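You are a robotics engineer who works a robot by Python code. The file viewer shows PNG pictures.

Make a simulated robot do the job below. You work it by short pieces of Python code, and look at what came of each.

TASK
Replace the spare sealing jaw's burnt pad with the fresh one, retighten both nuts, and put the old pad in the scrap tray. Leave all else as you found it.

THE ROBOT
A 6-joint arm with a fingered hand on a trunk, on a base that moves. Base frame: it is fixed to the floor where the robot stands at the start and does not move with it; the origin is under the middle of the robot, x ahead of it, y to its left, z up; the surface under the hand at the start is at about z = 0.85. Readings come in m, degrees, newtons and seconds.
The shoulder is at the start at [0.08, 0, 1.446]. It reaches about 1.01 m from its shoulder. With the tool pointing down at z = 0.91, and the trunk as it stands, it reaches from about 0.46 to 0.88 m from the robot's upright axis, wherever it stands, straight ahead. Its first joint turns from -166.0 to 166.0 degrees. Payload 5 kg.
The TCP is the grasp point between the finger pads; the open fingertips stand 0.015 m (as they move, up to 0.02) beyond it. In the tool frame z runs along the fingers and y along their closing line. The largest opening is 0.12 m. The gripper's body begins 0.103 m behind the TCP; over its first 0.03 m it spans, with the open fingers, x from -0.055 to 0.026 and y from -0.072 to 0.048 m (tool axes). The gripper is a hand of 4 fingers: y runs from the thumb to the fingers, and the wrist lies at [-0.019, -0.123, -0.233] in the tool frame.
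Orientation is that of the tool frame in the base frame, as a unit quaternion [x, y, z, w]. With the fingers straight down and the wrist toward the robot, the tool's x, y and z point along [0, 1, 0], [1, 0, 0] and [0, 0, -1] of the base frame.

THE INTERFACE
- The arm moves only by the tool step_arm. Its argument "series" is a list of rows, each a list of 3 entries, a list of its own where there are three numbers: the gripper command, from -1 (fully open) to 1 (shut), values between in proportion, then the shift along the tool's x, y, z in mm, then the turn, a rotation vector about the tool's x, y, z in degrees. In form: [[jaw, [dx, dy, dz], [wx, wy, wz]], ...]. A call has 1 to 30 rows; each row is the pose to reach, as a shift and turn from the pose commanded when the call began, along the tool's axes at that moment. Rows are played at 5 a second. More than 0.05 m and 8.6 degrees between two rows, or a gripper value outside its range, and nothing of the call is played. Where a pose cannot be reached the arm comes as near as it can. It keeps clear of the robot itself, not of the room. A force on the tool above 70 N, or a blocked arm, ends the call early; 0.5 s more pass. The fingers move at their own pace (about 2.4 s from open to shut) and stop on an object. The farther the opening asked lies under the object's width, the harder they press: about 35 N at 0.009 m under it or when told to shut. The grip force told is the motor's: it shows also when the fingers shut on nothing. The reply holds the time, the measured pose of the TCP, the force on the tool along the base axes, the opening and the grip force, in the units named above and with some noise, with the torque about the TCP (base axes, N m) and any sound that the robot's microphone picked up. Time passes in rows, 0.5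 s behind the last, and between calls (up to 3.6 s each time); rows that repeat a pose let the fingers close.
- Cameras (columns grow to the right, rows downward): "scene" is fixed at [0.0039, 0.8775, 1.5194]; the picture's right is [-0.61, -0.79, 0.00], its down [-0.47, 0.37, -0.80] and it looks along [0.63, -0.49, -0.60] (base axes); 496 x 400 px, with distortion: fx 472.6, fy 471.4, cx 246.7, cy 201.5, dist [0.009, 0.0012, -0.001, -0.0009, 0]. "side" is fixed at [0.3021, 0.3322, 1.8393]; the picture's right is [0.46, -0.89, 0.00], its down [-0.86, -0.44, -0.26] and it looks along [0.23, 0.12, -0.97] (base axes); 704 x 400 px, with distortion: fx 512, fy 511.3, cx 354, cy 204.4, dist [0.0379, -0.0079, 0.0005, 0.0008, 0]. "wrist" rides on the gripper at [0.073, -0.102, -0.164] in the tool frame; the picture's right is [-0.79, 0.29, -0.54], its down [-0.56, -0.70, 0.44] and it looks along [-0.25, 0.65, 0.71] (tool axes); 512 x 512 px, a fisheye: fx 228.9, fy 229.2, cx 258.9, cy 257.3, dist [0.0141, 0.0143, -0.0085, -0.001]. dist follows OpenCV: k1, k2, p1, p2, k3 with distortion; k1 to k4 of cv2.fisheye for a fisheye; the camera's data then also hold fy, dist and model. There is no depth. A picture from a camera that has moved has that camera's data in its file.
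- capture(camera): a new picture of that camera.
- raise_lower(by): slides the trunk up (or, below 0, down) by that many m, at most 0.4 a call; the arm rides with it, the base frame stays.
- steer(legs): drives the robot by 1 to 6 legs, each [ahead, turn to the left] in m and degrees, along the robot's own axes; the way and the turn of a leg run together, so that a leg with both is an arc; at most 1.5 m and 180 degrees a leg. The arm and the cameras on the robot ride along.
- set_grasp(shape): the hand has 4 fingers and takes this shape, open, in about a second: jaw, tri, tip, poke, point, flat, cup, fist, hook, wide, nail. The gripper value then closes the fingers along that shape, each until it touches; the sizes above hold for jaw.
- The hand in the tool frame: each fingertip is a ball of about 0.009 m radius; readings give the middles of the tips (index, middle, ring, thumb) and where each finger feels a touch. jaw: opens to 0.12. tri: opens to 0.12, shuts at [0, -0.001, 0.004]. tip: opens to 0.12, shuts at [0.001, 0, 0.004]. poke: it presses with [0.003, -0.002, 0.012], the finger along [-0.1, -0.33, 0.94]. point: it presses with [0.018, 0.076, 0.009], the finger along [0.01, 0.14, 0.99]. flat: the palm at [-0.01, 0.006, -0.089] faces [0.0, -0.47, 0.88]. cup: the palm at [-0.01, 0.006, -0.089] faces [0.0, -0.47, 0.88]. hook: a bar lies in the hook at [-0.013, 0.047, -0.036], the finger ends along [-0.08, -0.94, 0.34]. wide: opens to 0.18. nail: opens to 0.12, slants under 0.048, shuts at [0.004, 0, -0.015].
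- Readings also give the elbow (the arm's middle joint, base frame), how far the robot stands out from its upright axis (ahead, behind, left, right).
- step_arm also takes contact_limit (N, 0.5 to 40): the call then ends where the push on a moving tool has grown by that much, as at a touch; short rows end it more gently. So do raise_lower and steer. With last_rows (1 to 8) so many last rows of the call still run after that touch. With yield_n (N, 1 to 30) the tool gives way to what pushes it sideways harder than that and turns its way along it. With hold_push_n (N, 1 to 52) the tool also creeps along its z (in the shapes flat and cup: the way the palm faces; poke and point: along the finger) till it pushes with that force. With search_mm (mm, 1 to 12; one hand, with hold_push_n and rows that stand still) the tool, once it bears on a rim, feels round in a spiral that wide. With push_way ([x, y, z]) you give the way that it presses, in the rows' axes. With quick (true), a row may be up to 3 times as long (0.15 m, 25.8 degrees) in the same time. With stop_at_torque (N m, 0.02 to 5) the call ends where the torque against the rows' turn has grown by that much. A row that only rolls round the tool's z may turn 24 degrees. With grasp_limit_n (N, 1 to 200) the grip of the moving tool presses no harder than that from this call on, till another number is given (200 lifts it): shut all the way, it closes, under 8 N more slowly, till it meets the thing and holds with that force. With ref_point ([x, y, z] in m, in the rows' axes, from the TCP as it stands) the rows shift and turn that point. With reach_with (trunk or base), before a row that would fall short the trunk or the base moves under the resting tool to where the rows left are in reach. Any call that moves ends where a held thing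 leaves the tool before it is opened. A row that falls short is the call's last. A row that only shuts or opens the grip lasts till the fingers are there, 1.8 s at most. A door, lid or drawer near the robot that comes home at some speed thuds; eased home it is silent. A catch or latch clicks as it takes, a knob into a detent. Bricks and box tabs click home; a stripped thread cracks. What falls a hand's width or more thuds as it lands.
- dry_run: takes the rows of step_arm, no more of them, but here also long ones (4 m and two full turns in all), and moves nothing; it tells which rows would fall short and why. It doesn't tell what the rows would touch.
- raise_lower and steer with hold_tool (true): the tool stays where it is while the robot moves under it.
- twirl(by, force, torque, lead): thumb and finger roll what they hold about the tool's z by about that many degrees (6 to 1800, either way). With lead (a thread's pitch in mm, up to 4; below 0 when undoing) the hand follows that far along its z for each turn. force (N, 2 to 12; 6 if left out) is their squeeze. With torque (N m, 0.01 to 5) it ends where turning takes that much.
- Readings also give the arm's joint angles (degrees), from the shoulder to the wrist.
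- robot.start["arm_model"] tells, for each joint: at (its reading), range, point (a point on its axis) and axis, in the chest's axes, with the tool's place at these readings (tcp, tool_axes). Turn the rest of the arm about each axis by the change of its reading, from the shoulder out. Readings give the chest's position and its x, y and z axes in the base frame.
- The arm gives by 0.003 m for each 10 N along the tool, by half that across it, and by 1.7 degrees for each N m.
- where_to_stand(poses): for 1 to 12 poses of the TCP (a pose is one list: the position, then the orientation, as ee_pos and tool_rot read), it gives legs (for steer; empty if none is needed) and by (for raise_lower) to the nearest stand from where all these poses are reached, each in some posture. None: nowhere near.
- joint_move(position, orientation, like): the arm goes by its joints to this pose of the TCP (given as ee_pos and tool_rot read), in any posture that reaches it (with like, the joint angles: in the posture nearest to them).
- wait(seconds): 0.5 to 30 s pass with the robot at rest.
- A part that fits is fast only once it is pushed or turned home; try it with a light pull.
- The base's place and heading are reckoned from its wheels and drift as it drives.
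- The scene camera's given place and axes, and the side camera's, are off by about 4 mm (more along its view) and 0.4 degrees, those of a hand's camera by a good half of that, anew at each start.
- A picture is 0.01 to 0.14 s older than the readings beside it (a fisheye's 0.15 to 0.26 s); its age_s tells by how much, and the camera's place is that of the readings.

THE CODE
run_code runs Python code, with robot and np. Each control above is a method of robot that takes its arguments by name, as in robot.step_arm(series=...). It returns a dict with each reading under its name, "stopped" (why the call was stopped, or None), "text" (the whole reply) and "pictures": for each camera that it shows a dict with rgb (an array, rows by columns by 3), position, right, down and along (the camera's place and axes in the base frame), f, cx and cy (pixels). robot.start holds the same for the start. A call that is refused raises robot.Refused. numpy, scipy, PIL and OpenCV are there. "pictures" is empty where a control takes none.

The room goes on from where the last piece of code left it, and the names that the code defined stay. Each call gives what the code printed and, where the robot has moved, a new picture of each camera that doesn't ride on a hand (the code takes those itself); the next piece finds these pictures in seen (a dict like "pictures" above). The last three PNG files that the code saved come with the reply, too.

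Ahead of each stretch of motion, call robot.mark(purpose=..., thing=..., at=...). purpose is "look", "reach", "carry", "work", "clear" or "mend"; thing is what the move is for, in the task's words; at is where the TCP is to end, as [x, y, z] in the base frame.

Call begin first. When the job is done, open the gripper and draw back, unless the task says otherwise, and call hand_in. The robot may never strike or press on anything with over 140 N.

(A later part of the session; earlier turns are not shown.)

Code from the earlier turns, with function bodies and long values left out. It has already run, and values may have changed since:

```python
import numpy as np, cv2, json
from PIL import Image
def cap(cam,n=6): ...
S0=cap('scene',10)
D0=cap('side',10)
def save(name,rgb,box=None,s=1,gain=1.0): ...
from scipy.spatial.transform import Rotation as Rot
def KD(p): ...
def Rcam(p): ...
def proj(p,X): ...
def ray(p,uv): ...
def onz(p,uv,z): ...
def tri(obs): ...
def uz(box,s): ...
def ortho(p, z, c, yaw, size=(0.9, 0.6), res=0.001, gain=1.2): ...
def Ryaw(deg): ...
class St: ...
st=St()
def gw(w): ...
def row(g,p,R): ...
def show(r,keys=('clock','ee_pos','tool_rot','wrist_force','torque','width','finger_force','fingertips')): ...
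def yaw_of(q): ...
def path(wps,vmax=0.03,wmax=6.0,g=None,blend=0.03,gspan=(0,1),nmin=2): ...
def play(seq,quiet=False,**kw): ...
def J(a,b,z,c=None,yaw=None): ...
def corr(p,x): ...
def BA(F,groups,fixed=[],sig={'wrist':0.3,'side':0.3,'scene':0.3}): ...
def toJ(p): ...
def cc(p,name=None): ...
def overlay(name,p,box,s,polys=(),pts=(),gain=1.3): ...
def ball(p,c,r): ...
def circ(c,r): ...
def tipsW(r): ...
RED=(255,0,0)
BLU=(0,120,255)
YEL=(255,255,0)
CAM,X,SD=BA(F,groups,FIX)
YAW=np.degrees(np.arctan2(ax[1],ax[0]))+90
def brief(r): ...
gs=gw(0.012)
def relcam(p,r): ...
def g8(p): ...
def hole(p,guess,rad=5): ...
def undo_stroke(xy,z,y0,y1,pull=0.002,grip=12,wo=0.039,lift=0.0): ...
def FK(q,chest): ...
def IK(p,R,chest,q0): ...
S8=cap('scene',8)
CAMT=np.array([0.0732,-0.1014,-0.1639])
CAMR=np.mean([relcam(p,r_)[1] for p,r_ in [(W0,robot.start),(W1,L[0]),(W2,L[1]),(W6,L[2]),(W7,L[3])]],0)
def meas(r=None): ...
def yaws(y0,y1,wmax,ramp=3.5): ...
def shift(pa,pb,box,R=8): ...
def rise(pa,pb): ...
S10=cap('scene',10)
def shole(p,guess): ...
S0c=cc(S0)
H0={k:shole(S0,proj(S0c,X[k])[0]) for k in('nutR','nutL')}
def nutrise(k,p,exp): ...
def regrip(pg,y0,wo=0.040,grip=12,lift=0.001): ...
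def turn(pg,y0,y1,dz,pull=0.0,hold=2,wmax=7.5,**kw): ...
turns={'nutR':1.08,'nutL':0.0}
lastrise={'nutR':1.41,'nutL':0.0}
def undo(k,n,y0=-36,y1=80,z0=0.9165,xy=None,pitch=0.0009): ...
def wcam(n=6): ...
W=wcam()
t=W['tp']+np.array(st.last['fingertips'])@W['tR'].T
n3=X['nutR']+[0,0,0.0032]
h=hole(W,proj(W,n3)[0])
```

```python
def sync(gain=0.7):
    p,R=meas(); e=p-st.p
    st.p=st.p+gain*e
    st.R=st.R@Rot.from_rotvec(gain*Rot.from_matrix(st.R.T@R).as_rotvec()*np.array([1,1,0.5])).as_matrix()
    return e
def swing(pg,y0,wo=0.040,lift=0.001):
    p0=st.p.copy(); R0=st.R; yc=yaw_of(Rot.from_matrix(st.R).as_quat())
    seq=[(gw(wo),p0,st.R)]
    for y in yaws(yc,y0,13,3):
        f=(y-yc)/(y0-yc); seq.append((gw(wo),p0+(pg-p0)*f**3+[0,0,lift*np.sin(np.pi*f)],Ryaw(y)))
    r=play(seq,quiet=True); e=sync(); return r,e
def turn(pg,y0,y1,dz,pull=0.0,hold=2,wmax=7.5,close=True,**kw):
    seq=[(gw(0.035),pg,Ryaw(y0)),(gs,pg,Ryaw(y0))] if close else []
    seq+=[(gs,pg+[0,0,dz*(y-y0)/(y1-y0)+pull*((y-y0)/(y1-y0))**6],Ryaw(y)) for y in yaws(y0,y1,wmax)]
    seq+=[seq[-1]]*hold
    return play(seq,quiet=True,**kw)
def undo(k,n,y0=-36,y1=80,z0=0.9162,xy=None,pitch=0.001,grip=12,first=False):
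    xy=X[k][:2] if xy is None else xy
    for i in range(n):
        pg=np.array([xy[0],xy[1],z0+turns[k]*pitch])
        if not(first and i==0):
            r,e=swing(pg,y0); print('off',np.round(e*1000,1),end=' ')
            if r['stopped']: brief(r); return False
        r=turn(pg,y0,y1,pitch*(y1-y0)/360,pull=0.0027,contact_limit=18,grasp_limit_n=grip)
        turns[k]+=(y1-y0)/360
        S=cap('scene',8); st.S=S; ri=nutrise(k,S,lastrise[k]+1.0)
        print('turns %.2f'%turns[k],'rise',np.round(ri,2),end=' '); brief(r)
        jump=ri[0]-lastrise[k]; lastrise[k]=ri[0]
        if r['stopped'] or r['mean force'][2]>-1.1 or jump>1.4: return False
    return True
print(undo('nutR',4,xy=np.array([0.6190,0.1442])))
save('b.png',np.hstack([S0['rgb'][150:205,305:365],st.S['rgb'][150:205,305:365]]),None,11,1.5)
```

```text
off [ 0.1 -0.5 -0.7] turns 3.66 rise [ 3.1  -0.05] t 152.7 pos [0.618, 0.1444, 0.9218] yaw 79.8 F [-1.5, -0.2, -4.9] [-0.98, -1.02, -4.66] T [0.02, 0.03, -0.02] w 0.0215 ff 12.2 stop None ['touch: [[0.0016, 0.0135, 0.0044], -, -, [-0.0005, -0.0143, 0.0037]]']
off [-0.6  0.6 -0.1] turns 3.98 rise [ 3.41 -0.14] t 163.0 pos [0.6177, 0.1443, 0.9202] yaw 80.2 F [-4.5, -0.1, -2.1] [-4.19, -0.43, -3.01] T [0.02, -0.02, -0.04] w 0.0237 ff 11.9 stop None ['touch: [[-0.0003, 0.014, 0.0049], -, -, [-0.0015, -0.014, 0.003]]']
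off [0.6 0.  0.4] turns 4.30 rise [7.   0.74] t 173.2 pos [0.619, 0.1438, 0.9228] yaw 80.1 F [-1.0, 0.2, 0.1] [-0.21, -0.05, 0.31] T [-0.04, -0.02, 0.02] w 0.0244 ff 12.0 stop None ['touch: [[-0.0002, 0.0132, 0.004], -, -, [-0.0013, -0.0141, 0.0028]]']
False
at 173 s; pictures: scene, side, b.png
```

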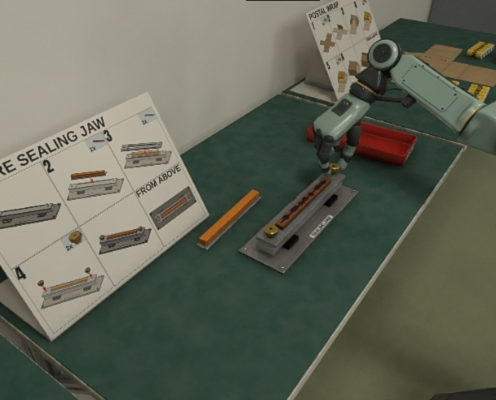

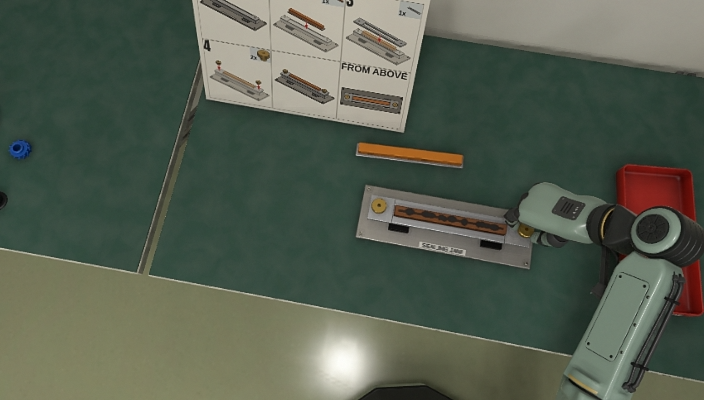

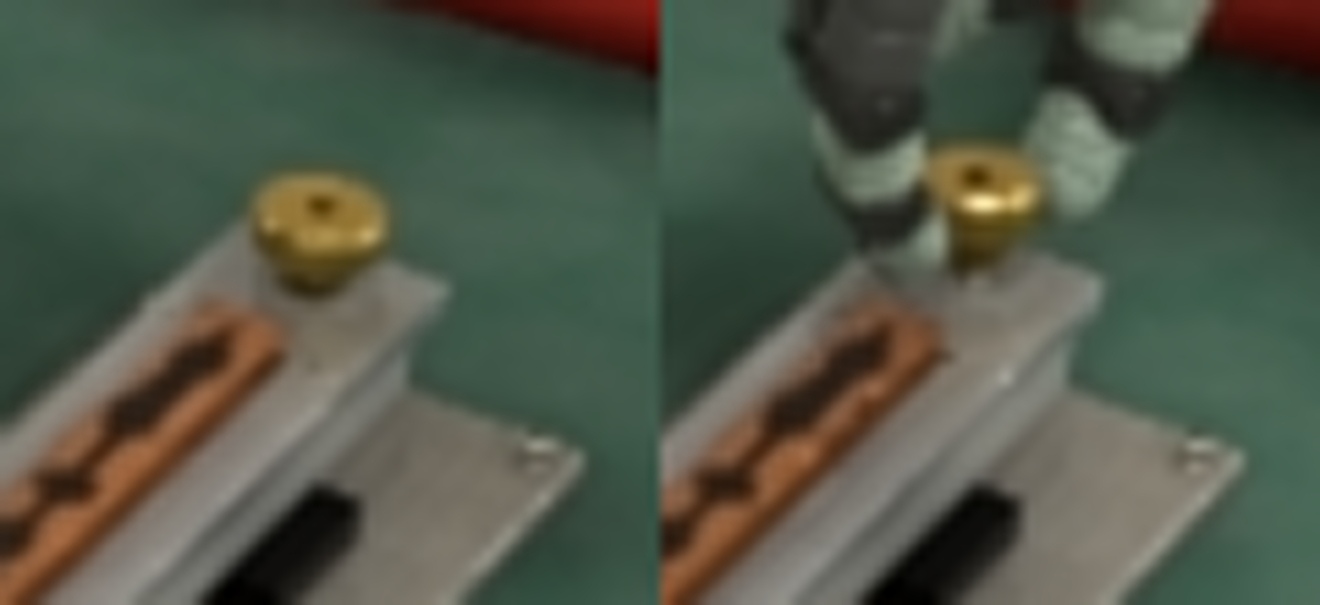

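```python
W=wcam(8); t=W['tp']+np.array(st.last['fingertips'])@W['tR'].T
n3=X['nutR']+[0,0,0.0068]
h=hole(W,proj(W,n3)[0],7); print(h,onz(W,h,n3[2]),n3, W['tR'].T@(onz(W,h,n3[2])-W['tp']))
c=onz(W,h,n3[2])
overlay('a.png',W,(215,265,305,355),12,[(circ(c,0.0125),BLU),(circ(c-[0,0,0.0015],0.014),BLU),(circ(c-[0,0,0.009],0.014),BLU)],gain=1.4)
WoffR=W
D=cap('side',8)
save('b.png',np.hstack([D0['rgb'][210:255,500:550],D['rgb'][210:255,500:550]]),None,13,1.3)
```

```text
[261.79267117 307.4910456 ] [0.62248071 0.14391858 0.9230296 ] [0.61944003 0.14350786 0.9230296 ] [-3.60740083e-03  8.08271851e-04  4.89112167e-05]
at 173 s; pictures: a.png, b.png
```

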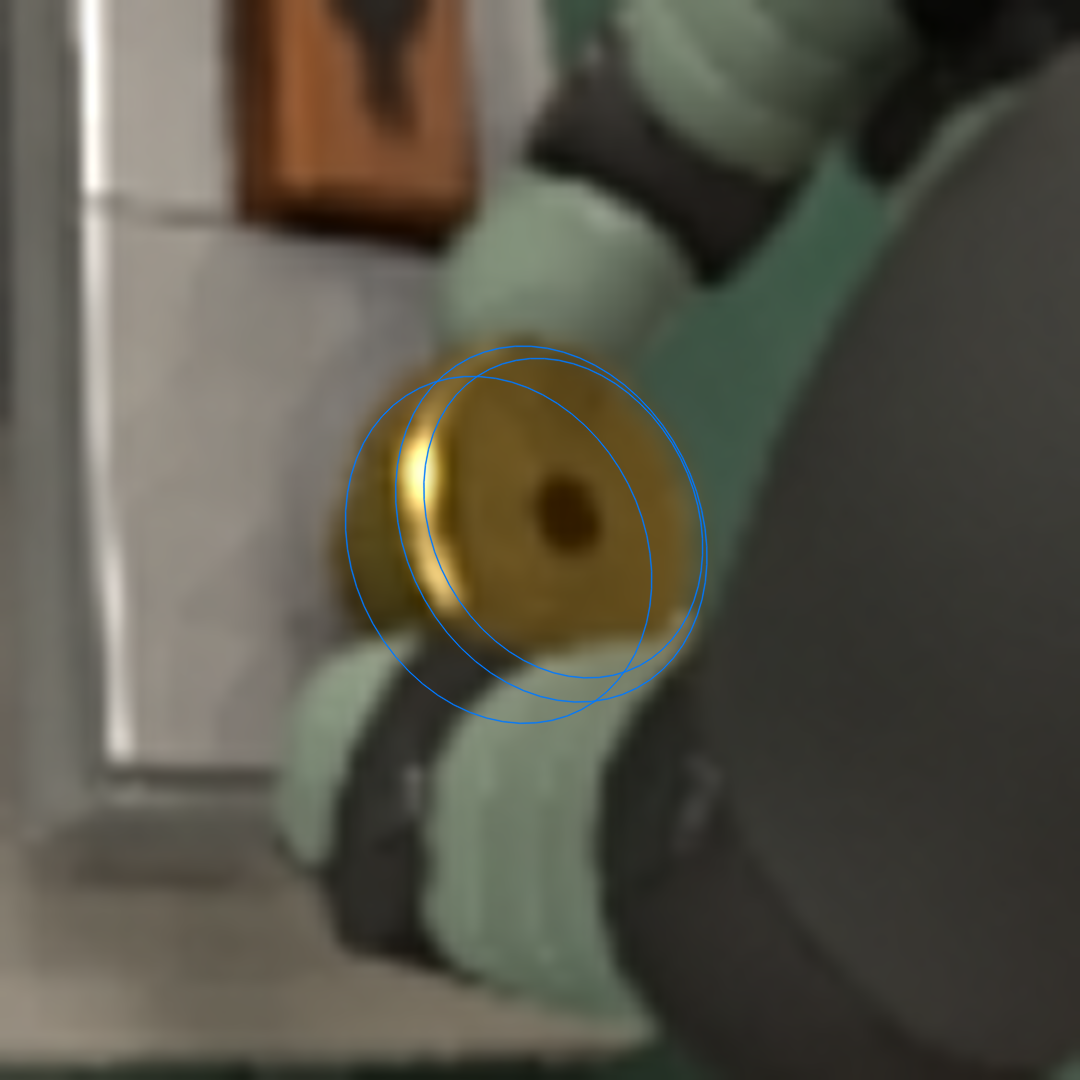

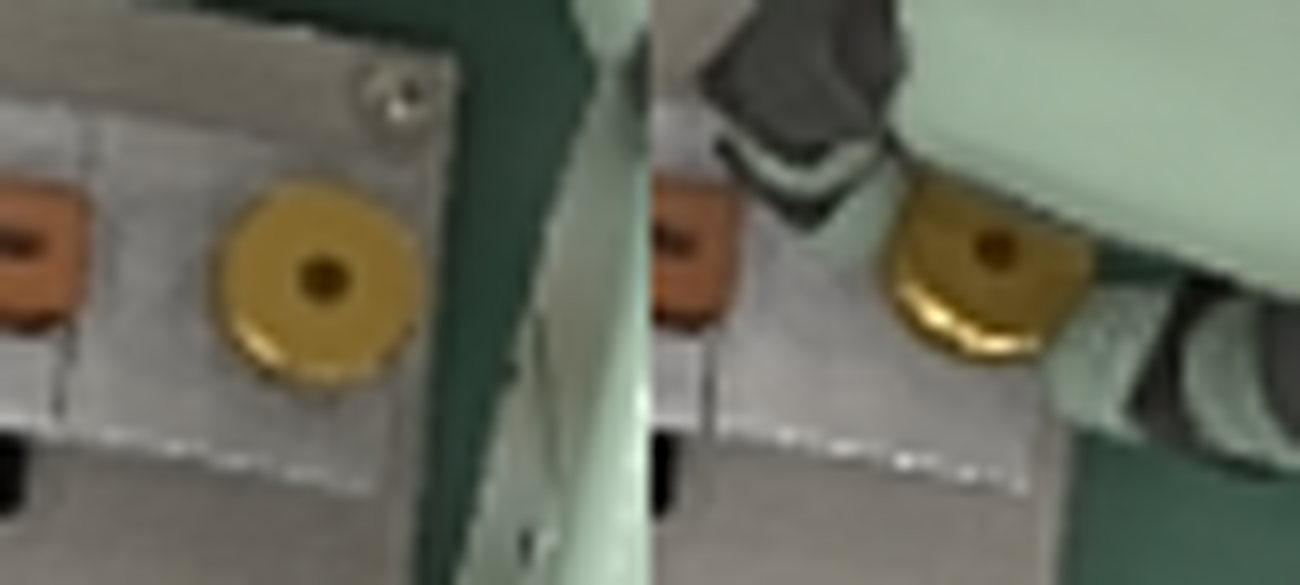

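```python
RJ=Ryaw(YAW)
restR=J(0.134,0.112,0.868)
robot.mark(purpose='carry',thing='right nut (to the table)',at=list(restR))
p0=st.p.copy()
seq=path([(p0+[0,0,0.028],Ryaw(78)),(np.r_[restR[:2],0.945],Ryaw(YAW+6)),(np.r_[restR[:2],0.876],RJ)],vmax=0.022,wmax=8,g=gs,blend=0.025)
print(len(seq)); r=play(seq,quiet=True); brief(r); print(sync())
W=wcam(6); S=cap('scene',6); S['name']='scene'
save('a.png',W['rgb'],(215,265,305,355),10,1.4)
u=proj(cc(S),restR)[0].astype(int); save('b.png',S['rgb'],(u[0]-35,u[1]-30,u[0]+35,u[1]+30),12,1.5)
```

```text
15
t 176.5 pos [0.7268, 0.1771, 0.8744] yaw 17.0 F [0.2, -0.4, -0.4]  T [-0.03, -0.05, -0.01] w 0.0234 ff 5.6 stop None ['touch: [[-0.001, 0.0133, 0.0047], -, -, [-0.0008, -0.0119, 0.0045]]']
[-0.0004908   0.00070932 -0.00074943]
at 177 s; pictures: scene, side, a.png, b.png
```

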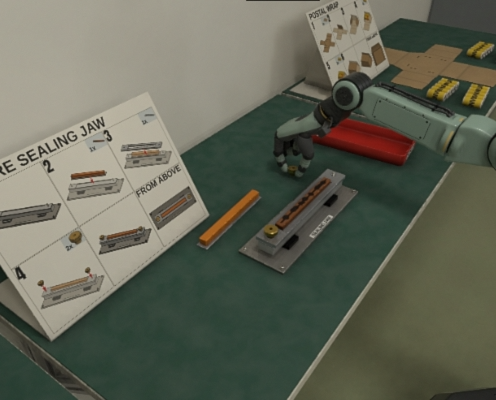

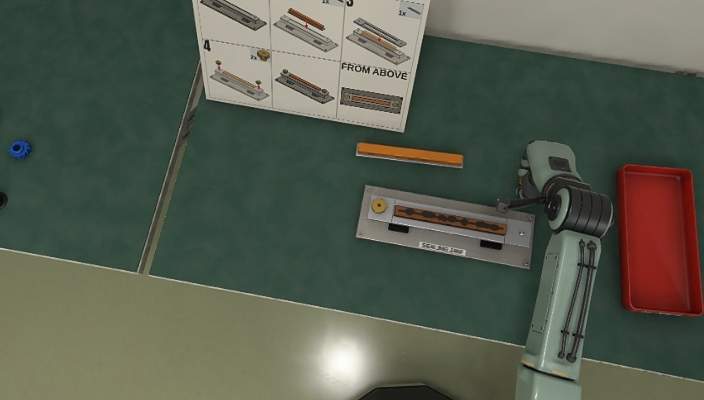

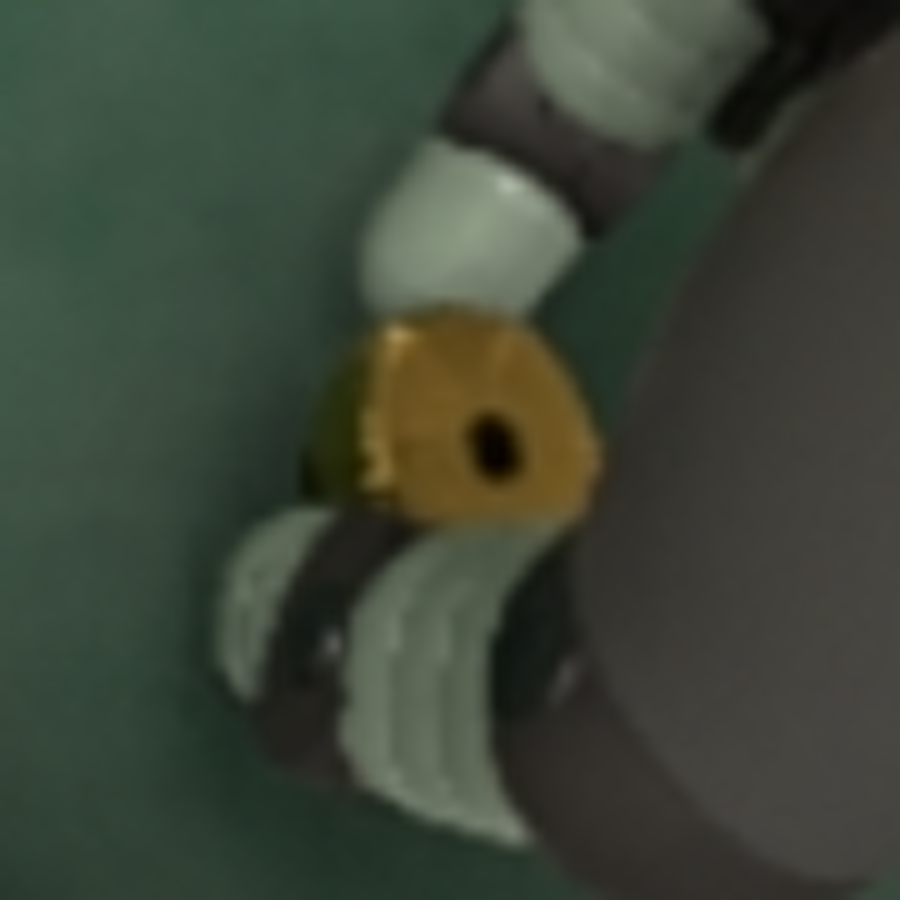

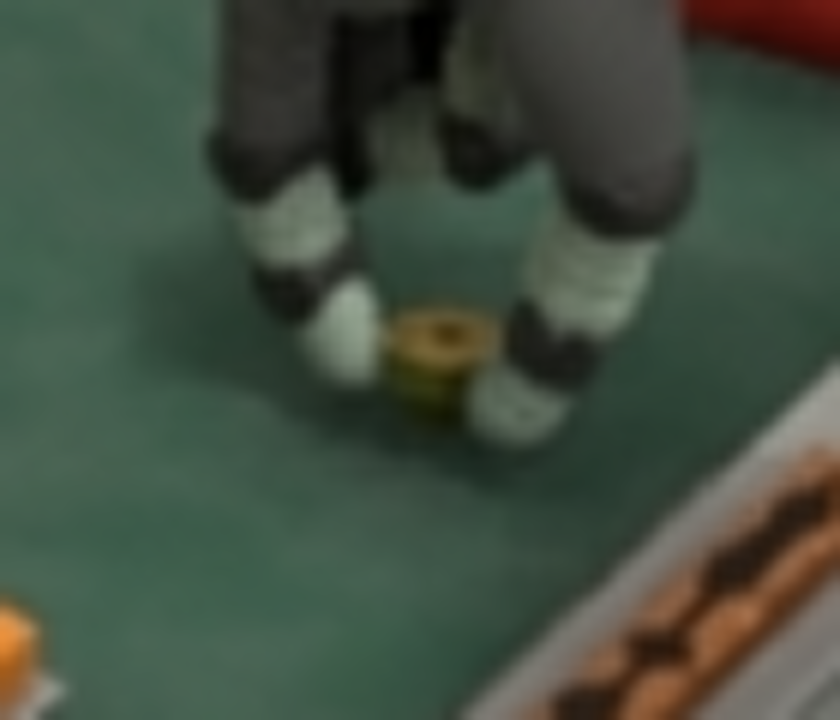

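```python
def nutmodel(top,axis):
    axis=axis/np.linalg.norm(axis); e1=np.cross(axis,[1,0,0.]); e1/=np.linalg.norm(e1); e2=np.cross(axis,e1); t=np.linspace(0,2*np.pi,60)
    ring=lambda dep,r: top-axis*dep+r*(np.cos(t)[:,None]*e1+np.sin(t)[:,None]*e2)
    return [(ring(0,0.0127),BLU),(ring(0,0.003),BLU),(ring(0.0012,0.014),BLU),(ring(0.009,0.014),BLU),(ring(0.0195,0.0075),RED)]
h=hole(W,(264,309),6); Sc=cc(S)
hs=uz((u[0]-35,u[1]-30),12)(450,331)
top,e=tri([(W,h),(Sc,hs)]); print(top,e,W['tR'].T@(top-W['tp']))
ims=[];ims2=[]
for tl in (0,10,20):
    axv=W['tR']@np.array([-np.sin(np.radians(tl)),0,-np.cos(np.radians(tl))])
    tp_=W['position']+ray(W,h)*np.linalg.norm(top-W['position'])
    ims.append(overlay(None,W,(240,285,285,330),10,nutmodel(tp_,axv),gain=1.8))
    tp_=Sc['position']+ray(Sc,hs)*np.linalg.norm(top-Sc['position'])
    ims2.append(overlay(None,Sc,(u[0]-10,u[1]-10,u[0]+15,u[1]+15),18,nutmodel(tp_,axv),gain=1.8))
Image.fromarray(np.vstack([np.hstack(ims),np.hstack(ims2)])).save('a.png')
```

```text
[0.72719273 0.17187285 0.87648108] [array([ 0. , -0.1]), array([0., 0.])] [-0.00570081 -0.00039918 -0.00123373]
at 177 s; pictures: a.png
```

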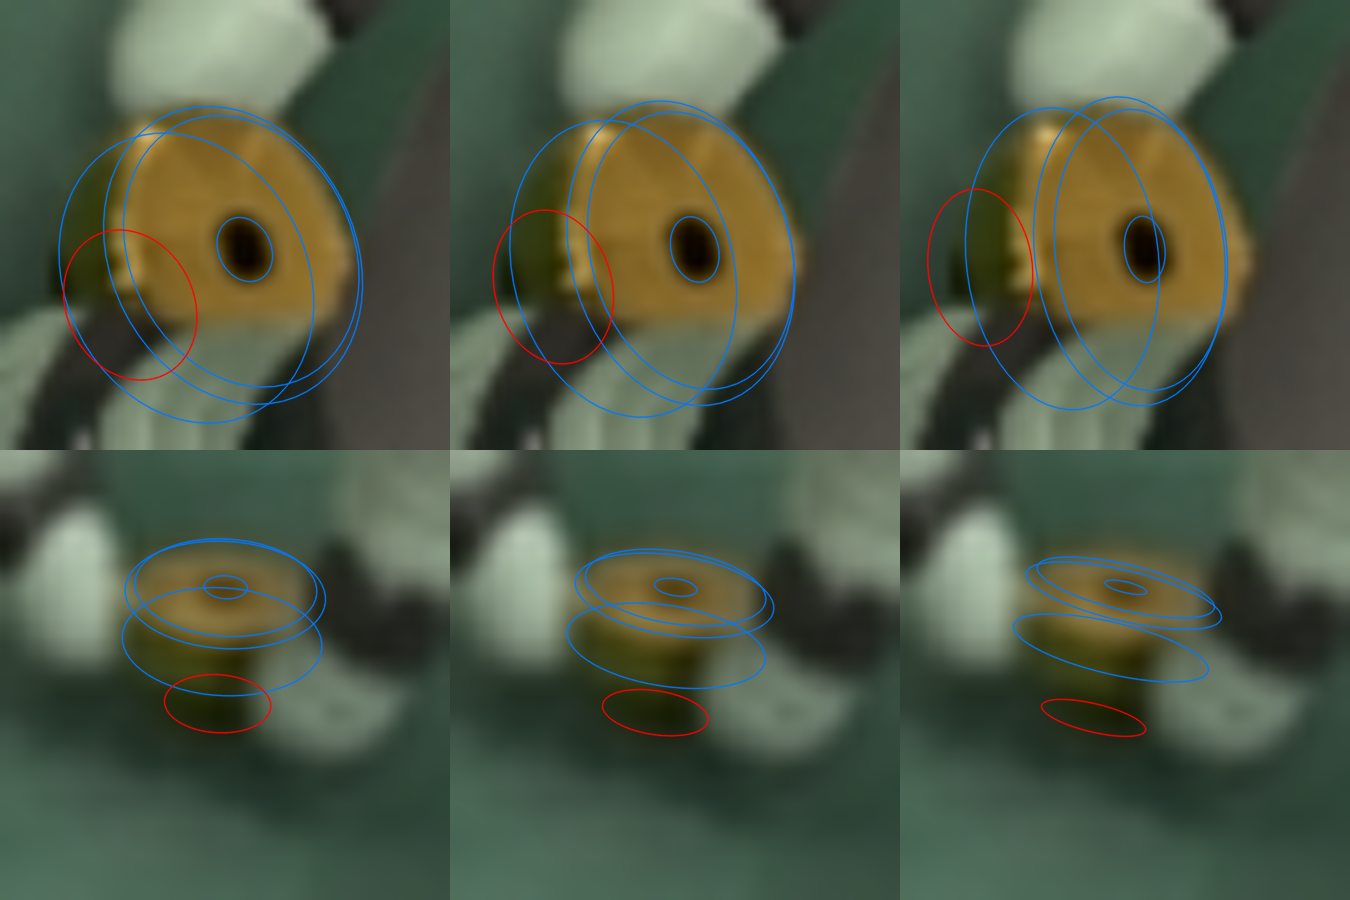

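```python
p0=st.p.copy(); Rc_=st.R
zs=[0.8725,0.871,0.8698,0.8688,0.8678,0.8668,0.8658,0.8648,0.8638]
r=play([(gs,np.r_[p0[:2],z],RJ) for z in zs],quiet=True,contact_limit=2.0); brief(r)
W=wcam(4); save('a.png',W['rgb'],(215,265,305,355),8,1.4)
```

```text
t 178.8 pos [0.7264, 0.1766, 0.8669] yaw 17.0 F [-0.6, 0.5, 2.6]  T [0.01, 0.0, 0.01] w 0.0206 ff 6.3 stop stopped in row 9: the force on the tool changed by as much as was asked; the commanded pose now lies on the row's line, as far along as the tool got ['touch: [[-0.0014, 0.0133, 0.0047], -, -, [-0.0026, -0.012, 0.0029]]', "stopped in row 9: the force on the tool changed by as much as was asked; the commanded pose now lies on the row's line, as far along as the tool got"]
at 179 s; pictures: scene, side, a.png
```

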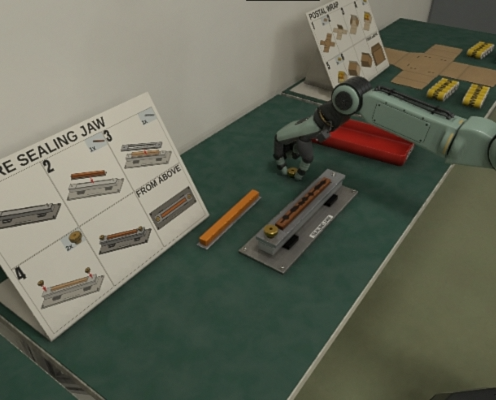

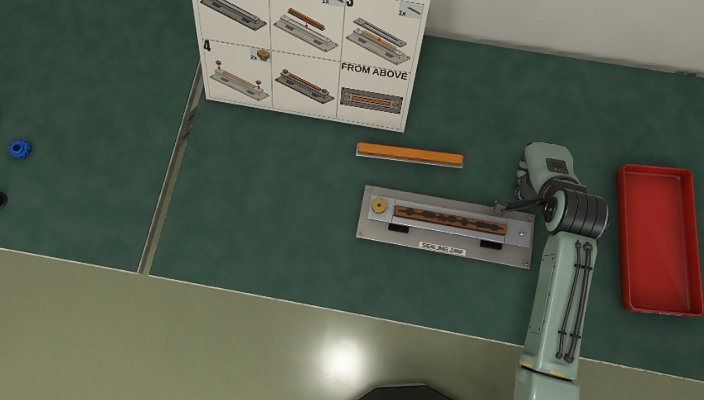

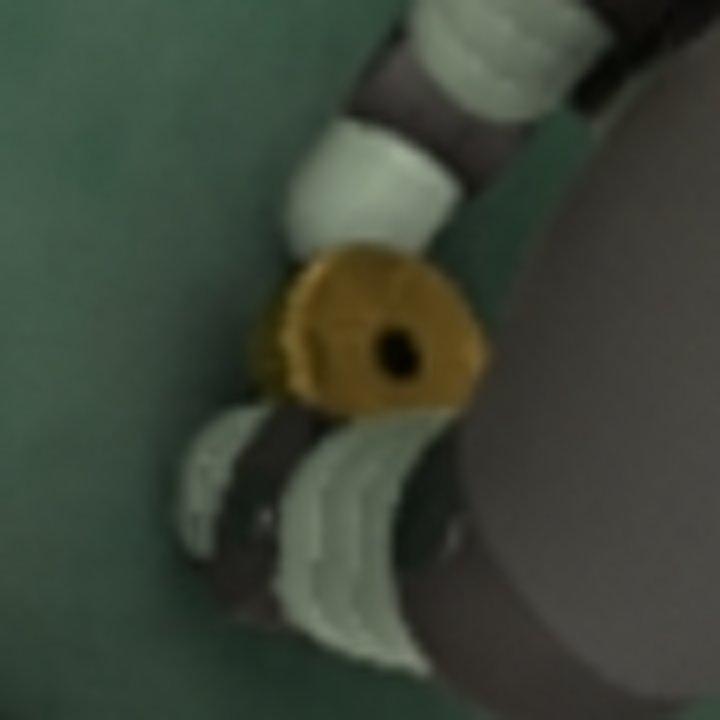

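```python
robot.mark(purpose='clear',thing='right nut',at=[float(st.p[0]),float(st.p[1]),0.93])
p0=st.p.copy(); go=gw(0.044)
r=play([(gw(0.034),p0,RJ),(go,p0,RJ)],quiet=True); brief(r); print(sync(1.0))
WrR=wcam(6); SrR=cap('scene',6); SrR['name']='scene'
save('a.png',WrR['rgb'],(215,265,305,355),8,1.4)
robot.mark(purpose='reach',thing='left nut',at=[float(X['nutL'][0]),float(X['nutL'][1]),0.9162])
pL=np.r_[X['nutL'][:2],0.9162]
seq=path([(np.r_[p0[:2],0.965],Ryaw(YAW-3)),(np.r_[pL[:2],0.965],Ryaw(-43)),(np.r_[pL[:2],0.938],Ryaw(-46))],vmax=0.032,wmax=8,g=go,blend=0.04)
seq+=[seq[-1]]
print(len(seq)); r=play(seq,quiet=True); brief(r); print(sync())
W=wcam(8); WL1=W; t=W['tp']+np.array(st.last['fingertips'])@W['tR'].T
h=hole(W,proj(W,X['nutL'])[0],6); print(onz(W,h,X['nutL'][2]),X['nutL'])
overlay('b.png',W,(170,240,320,390),7,[(ball(W,x,0.009),RED) for x in t[[0,3]]]+[(circ(X['nutL'],0.014),BLU)],pts=[(X[k],RED) for k in X],gain=1.3);
```

```text
t 180.5 pos [0.7257, 0.1776, 0.8664] yaw 17.0 F [0.2, -0.2, -0.2] [0.09, 0.2, 0.48] T [-0.01, 0.01, 0.03] w 0.0432 ff 0.1 stop None []
[-0.00121851  0.00100866 -0.00101783]
18
t 184.3 pos [0.5422, 0.4019, 0.9386] yaw -46.1 F [-0.1, 0.9, 0.2]  T [0.01, 0.0, 0.02] w 0.0431 ff 0.1 stop None []
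[ 6.49822263e-05 -3.84594065e-04  1.25502692e-03]
[0.54136086 0.40254709 0.91625109] [0.54199555 0.40257714 0.91625109]
at 184 s; pictures: scene, side, a.png, b.png
```

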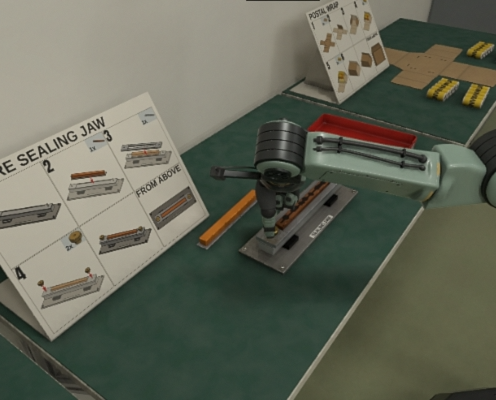

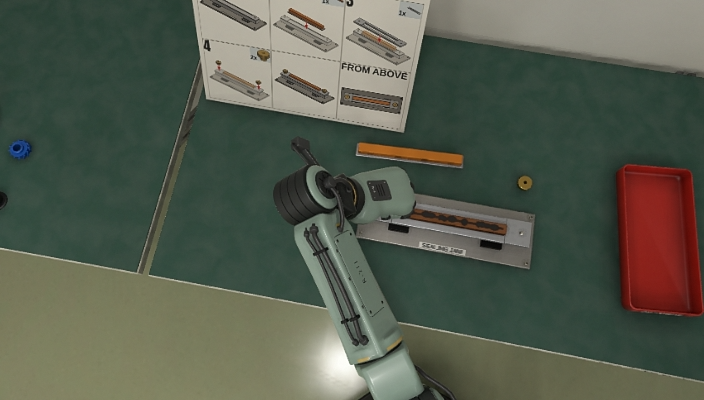

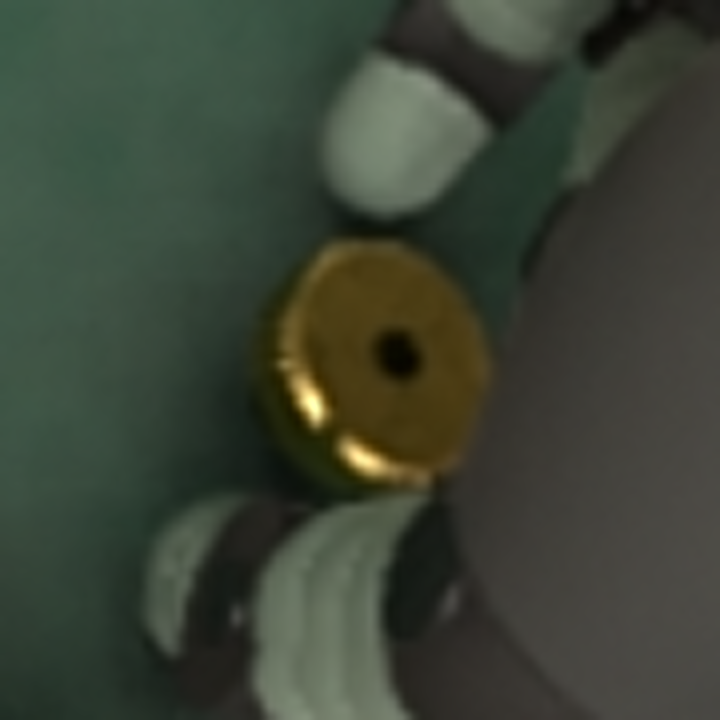

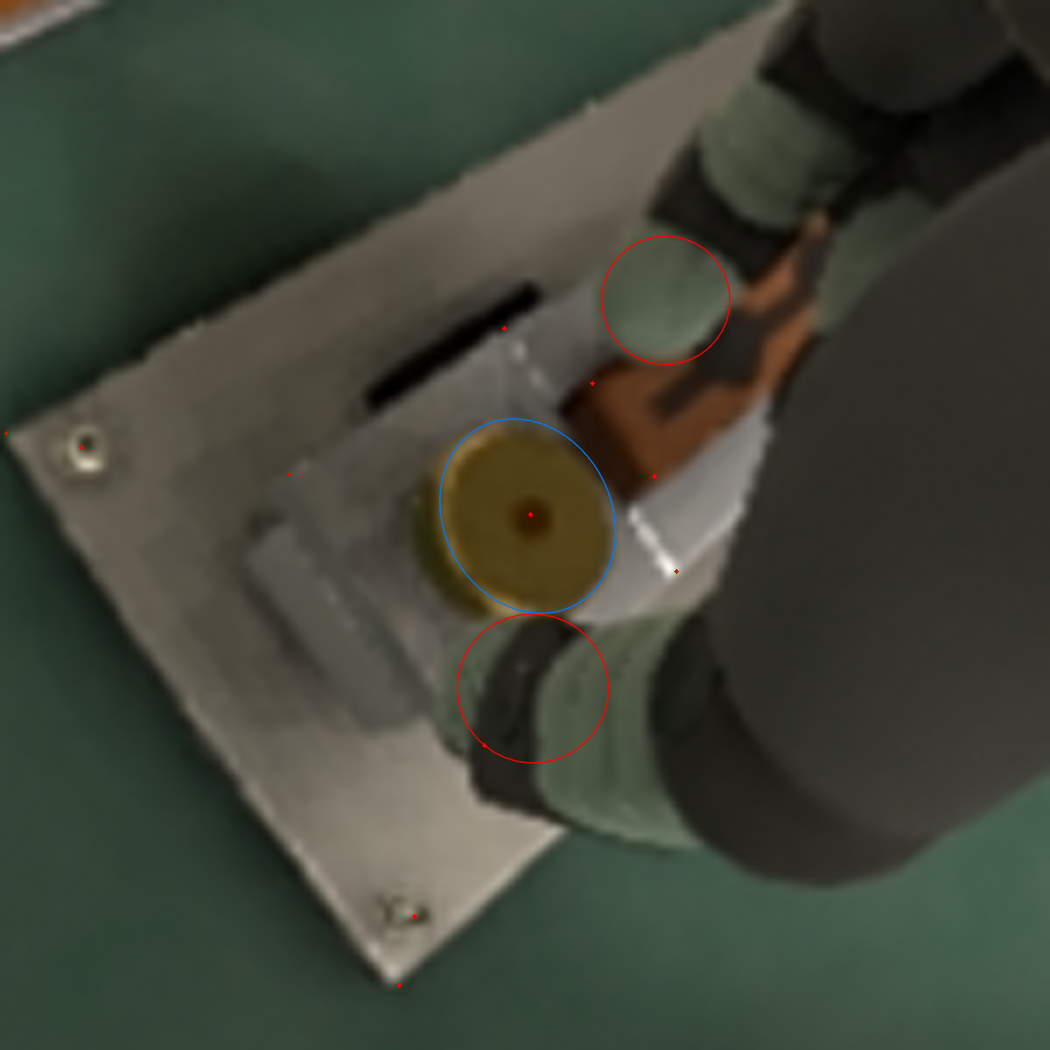

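```python
xyL=np.array([0.5415,0.4028]); pL=np.r_[xyL,0.9162]
r=play(path([(pL,Ryaw(-42))],vmax=0.01,g=gw(0.039)),quiet=True); brief(r); print(sync())
robot.mark(purpose='work',thing='left nut (undo)',at=[float(xyL[0]),float(xyL[1]),0.923])
r=turn(pL,-42,72,0.0003,pull=0.0,contact_limit=20,grasp_limit_n=20); brief(r); turns['nutL']=114/360
S=cap('scene',8); st.S=S; print(nutrise('nutL',S,0.3))
save('b.png',np.hstack([S0['rgb'][205:260,240:300],st.S['rgb'][205:260,240:300]]),None,11,1.5)
W=wcam(6); save('a.png',W['rgb'],(170,240,320,390),6,1.3)
```

```text
t 185.4 pos [0.5416, 0.4032, 0.9169] yaw -41.9 F [-0.6, -0.5, 0.4]  T [0.03, 0.02, -0.02] w 0.038 ff 0.1 stop None []
[0.00081569 0.00043669 0.00073503]
t 190.2 pos [0.5406, 0.4028, 0.917] yaw 72.1 F [-3.5, 0.6, 1.0] [-3.28, 0.61, 0.82] T [0.0, 0.04, -0.02] w 0.0273 ff 19.6 stop None ['touch: [[0.002, 0.0136, 0.0033], -, -, [0.0011, -0.0134, 0.0025]]']
(0.5182686882593441, 0.008574467057217164)
at 190 s; pictures: scene, side, b.png, a.png
```

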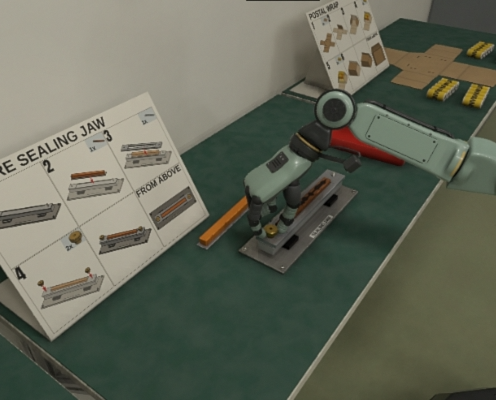

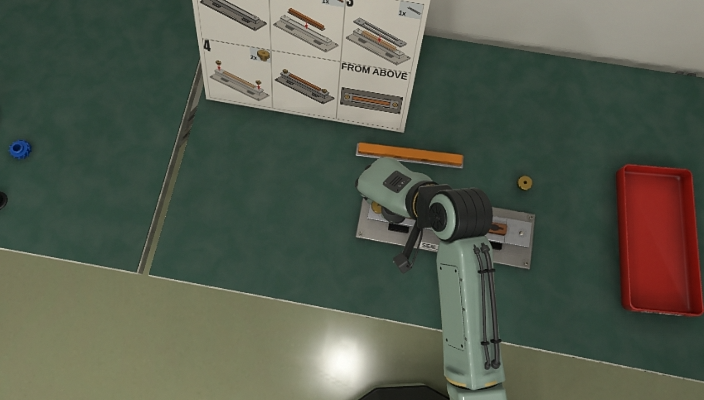

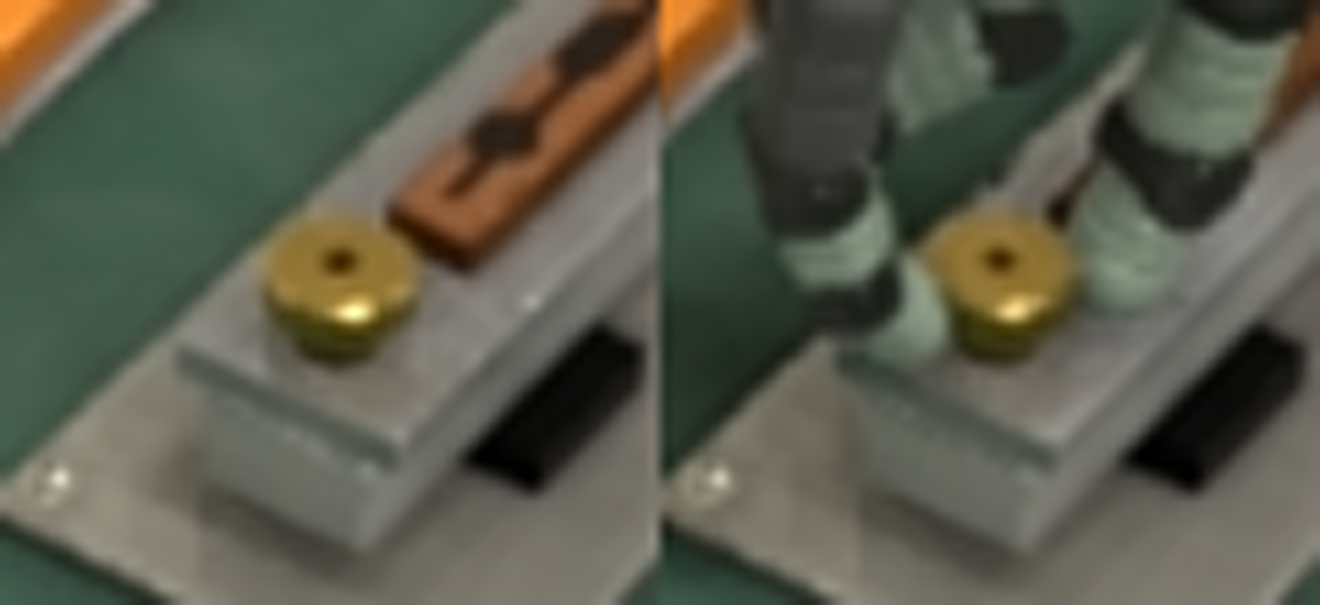

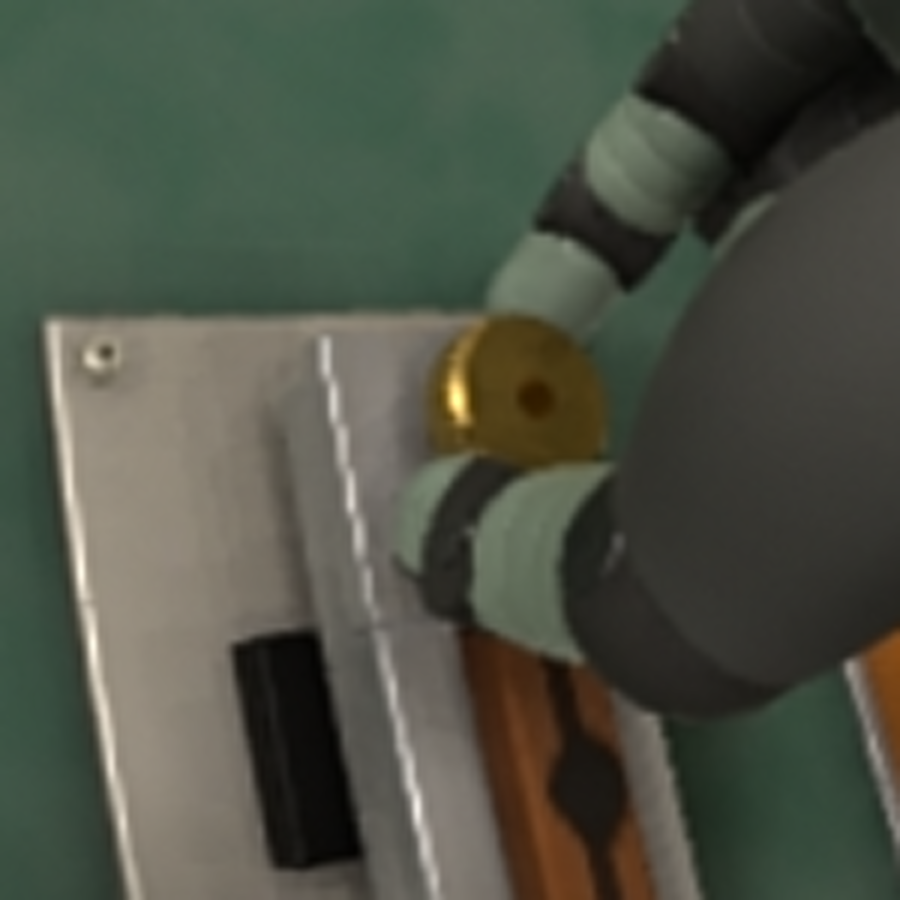

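```python
lastrise['nutL']=0.4
def undo(k,n,y0,y1,xy,z0=0.9162,pitch=0.001,grip=12,pull_from=2.6):
    for i in range(n):
        pg=np.array([xy[0],xy[1],z0+turns[k]*pitch])
        r,e=swing(pg,y0); print('off',np.round(e*1000,1),end=' ')
        if r['stopped']: brief(r); return False
        pl=turns[k]>pull_from
        r=turn(pg,y0,y1,pitch*(y1-y0)/360,pull=0.0027 if pl else 0,hold=2 if pl else 0,wmax=6.5 if pl else 7.5,contact_limit=18,grasp_limit_n=grip)
        turns[k]+=(y1-y0)/360
        S=cap('scene',8); st.S=S; ri=nutrise(k,S,lastrise[k]+1.0)
        print('turns %.2f'%turns[k],'rise',np.round(ri,2),end=' '); brief(r)
        jump=ri[0]-lastrise[k]; lastrise[k]=ri[0]
        if r['stopped'] or (pl and r['mean force'][2]>-1.1) or jump>1.4: return False
    return True
print(undo('nutL',8,-42,72,xyL))
save('b.png',np.hstack([S0['rgb'][205:260,240:300],st.S['rgb'][205:260,240:300]]),None,11,1.5)
```

```text
off [1.  0.2 0.9] turns 0.63 rise [0.78 0.01] t 198.7 pos [0.5408, 0.402, 0.9168] yaw 72.2 F [-0.9, 2.9, 0.3]  T [-0.01, -0.01, -0.04] w 0.0247 ff 12.3 stop None ['touch: [[0.0014, 0.013, 0.0036], -, -, [0.0006, -0.0145, 0.0036]]']
off [ 0.3 -0.2 -0.4] turns 0.95 rise [1.3  0.02] t 207.3 pos [0.5404, 0.4035, 0.9175] yaw 71.9 F [-3.0, 1.5, -0.2]  T [0.04, 0.01, -0.02] w 0.0246 ff 11.6 stop None ['touch: [[0.0021, 0.0142, 0.0043], -, -, [-0.0004, -0.0126, 0.0029]]']
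off [-0.4  0.  -0.3] turns 1.27 rise [1.55 0.03] t 215.7 pos [0.5406, 0.4032, 0.9179] yaw 71.9 F [-1.0, 1.8, 0.3]  T [-0.01, -0.01, -0.02] w 0.0255 ff 11.6 stop None ['touch: [[0.0007, 0.0132, 0.0044], -, -, [0.0015, -0.0129, 0.0035]]']
off [ 0.2 -0.7  1.4] turns 1.58 rise [1.81 0.03] t 224.6 pos [0.5412, 0.4024, 0.9178] yaw 72.2 F [-2.0, -0.8, 0.7]  T [-0.03, 0.01, -0.03] w 0.0264 ff 11.7 stop None ['touch: [[0.0022, 0.013, 0.004], -, -, [0.0006, -0.014, 0.0025]]']
off [0.2 1.4 0.2] turns 1.90 rise [ 2.08 -0.07] t 233.4 pos [0.5422, 0.4014, 0.9176] yaw 72.1 F [1.4, -1.0, -0.3]  T [-0.03, 0.01, -0.05] w 0.0256 ff 12.0 stop None ['touch: [[0.0038, 0.0136, 0.0034], -, -, [0.0007, -0.0128, 0.003]]']
off [-0.9  0.7 -0.5] turns 2.22 rise [ 2.34 -0.06] t 242.3 pos [0.5411, 0.401, 0.9178] yaw 72.1 F [-2.5, 1.7, -0.3]  T [0.04, 0.01, -0.01] w 0.0248 ff 11.8 stop None ['touch: [[0.0, 0.0158, 0.0033], -, -, [0.0016, -0.013, 0.0035]]']
off [ 1.1 -1.  -1.5] turns 2.53 rise [2.59 0.04] t 251.0 pos [0.5416, 0.4029, 0.9199] yaw 71.8 F [-1.6, 0.6, -0.3]  T [0.05, -0.02, -0.01] w 0.0246 ff 12.1 stop None ['touch: [[0.0007, 0.0129, 0.0041], -, -, [0.0001, -0.0141, 0.0025]]']
off [-0.5  0.1  1.5] turns 2.85 rise [2.85 0.05] t 260.0 pos [0.5418, 0.4032, 0.9188] yaw 72.2 F [-0.5, -1.0, 1.7]  T [0.03, 0.02, -0.01] w 0.0263 ff 11.8 stop None ['touch: [[0.0017, 0.0142, 0.0038], -, -, [0.0002, -0.0135, 0.0024]]']
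True
at 260 s; pictures: scene, side, b.png
```

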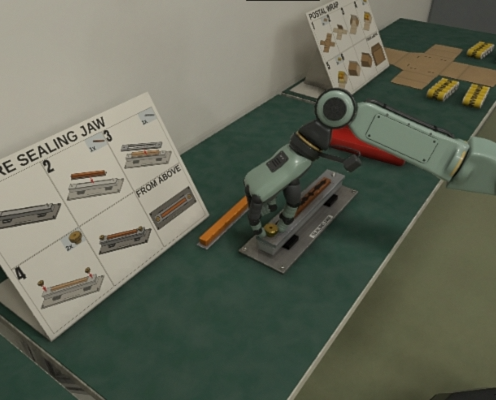

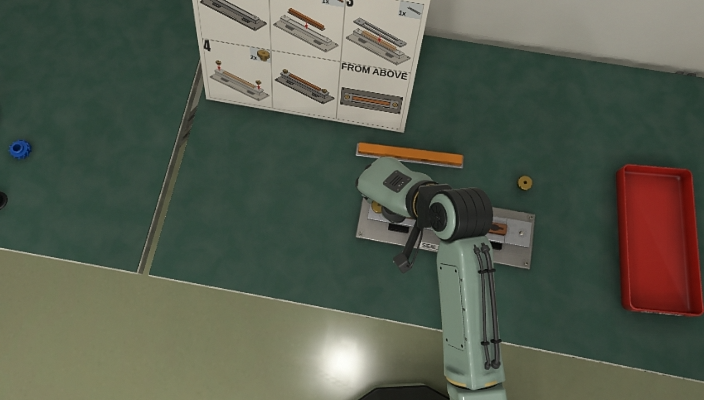

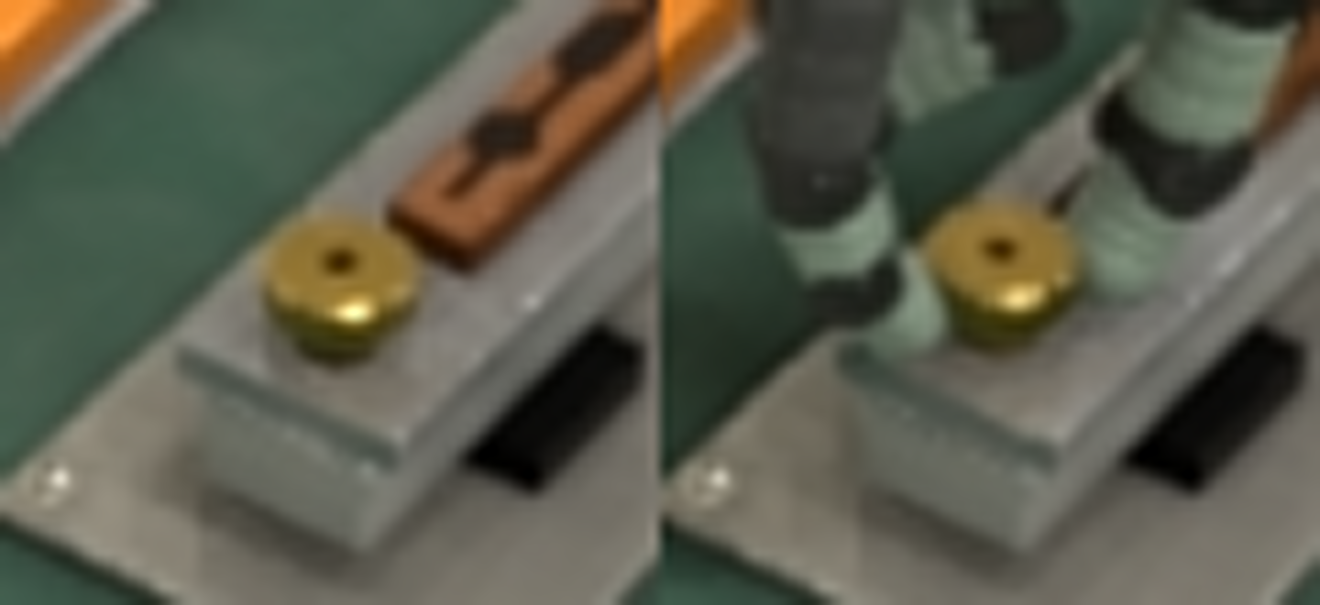

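```python
def swing(pg,y0,wo=0.040,lift=0.001):
    p0=st.p.copy(); R0=st.R; yc=yaw_of(Rot.from_matrix(st.R).as_quat())
    seq=[(gw(wo),p0,st.R)]
    for y in yaws(yc,y0,13,3):
        f=(y-yc)/(y0-yc); seq.append((gw(wo),p0+(pg-p0)*f**3+[0,0,lift*np.sin(np.pi*f)],Ryaw(y)))
    r=play(seq,quiet=True); e=sync(0.3); return r,e
print(undo('nutL',6,-42,72,xyL))
save('b.png',np.hstack([S0['rgb'][205:260,240:300],st.S['rgb'][205:260,240:300]]),None,11,1.5)
W=wcam(6); save('a.png',W['rgb'],(215,265,305,355),8,1.4)
```

```text
off [ 0.3 -0.8  0.5] turns 3.17 rise [ 3.12 -0.05] t 269.7 pos [0.542, 0.4024, 0.9198] yaw 72.2 F [0.3, 0.4, -5.2] [0.24, 0.26, -4.57] T [0.04, 0.02, -0.01] w 0.026 ff 11.7 stop None ['touch: [[0.0033, 0.014, 0.0038], -, -, [-0.0002, -0.0135, 0.0037]]']
off [0.  0.2 0.4] turns 3.48 rise [3.37 0.06] t 279.8 pos [0.5411, 0.4023, 0.9201] yaw 72.2 F [-2.3, 1.5, -5.0] [-1.9, 0.91, -4.03] T [0.0, 0.0, -0.05] w 0.025 ff 11.6 stop None ['touch: [[0.0, 0.014, 0.0037], -, -, [0.0015, -0.0127, 0.0031]]']
off [-0.9  0.6 -0.6] turns 3.80 rise [ 8.38 -0.66] t 285.7 pos [0.5407, 0.4035, 0.9185] yaw -41.9 F [-1.0, 0.6, 0.7]  T [0.02, 0.01, -0.01] w 0.0273 ff 11.8 stop stopped in row 2: the held thing left the tool; the commanded pose is now the measured one ['touch: [[0.0014, 0.0137, 0.0046], -, -, [0.0008, -0.013, 0.003]]', 'stopped in row 2: the held thing left the tool; the commanded pose is now the measured one']
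False
at 286 s; pictures: scene, side, b.png, a.png
```

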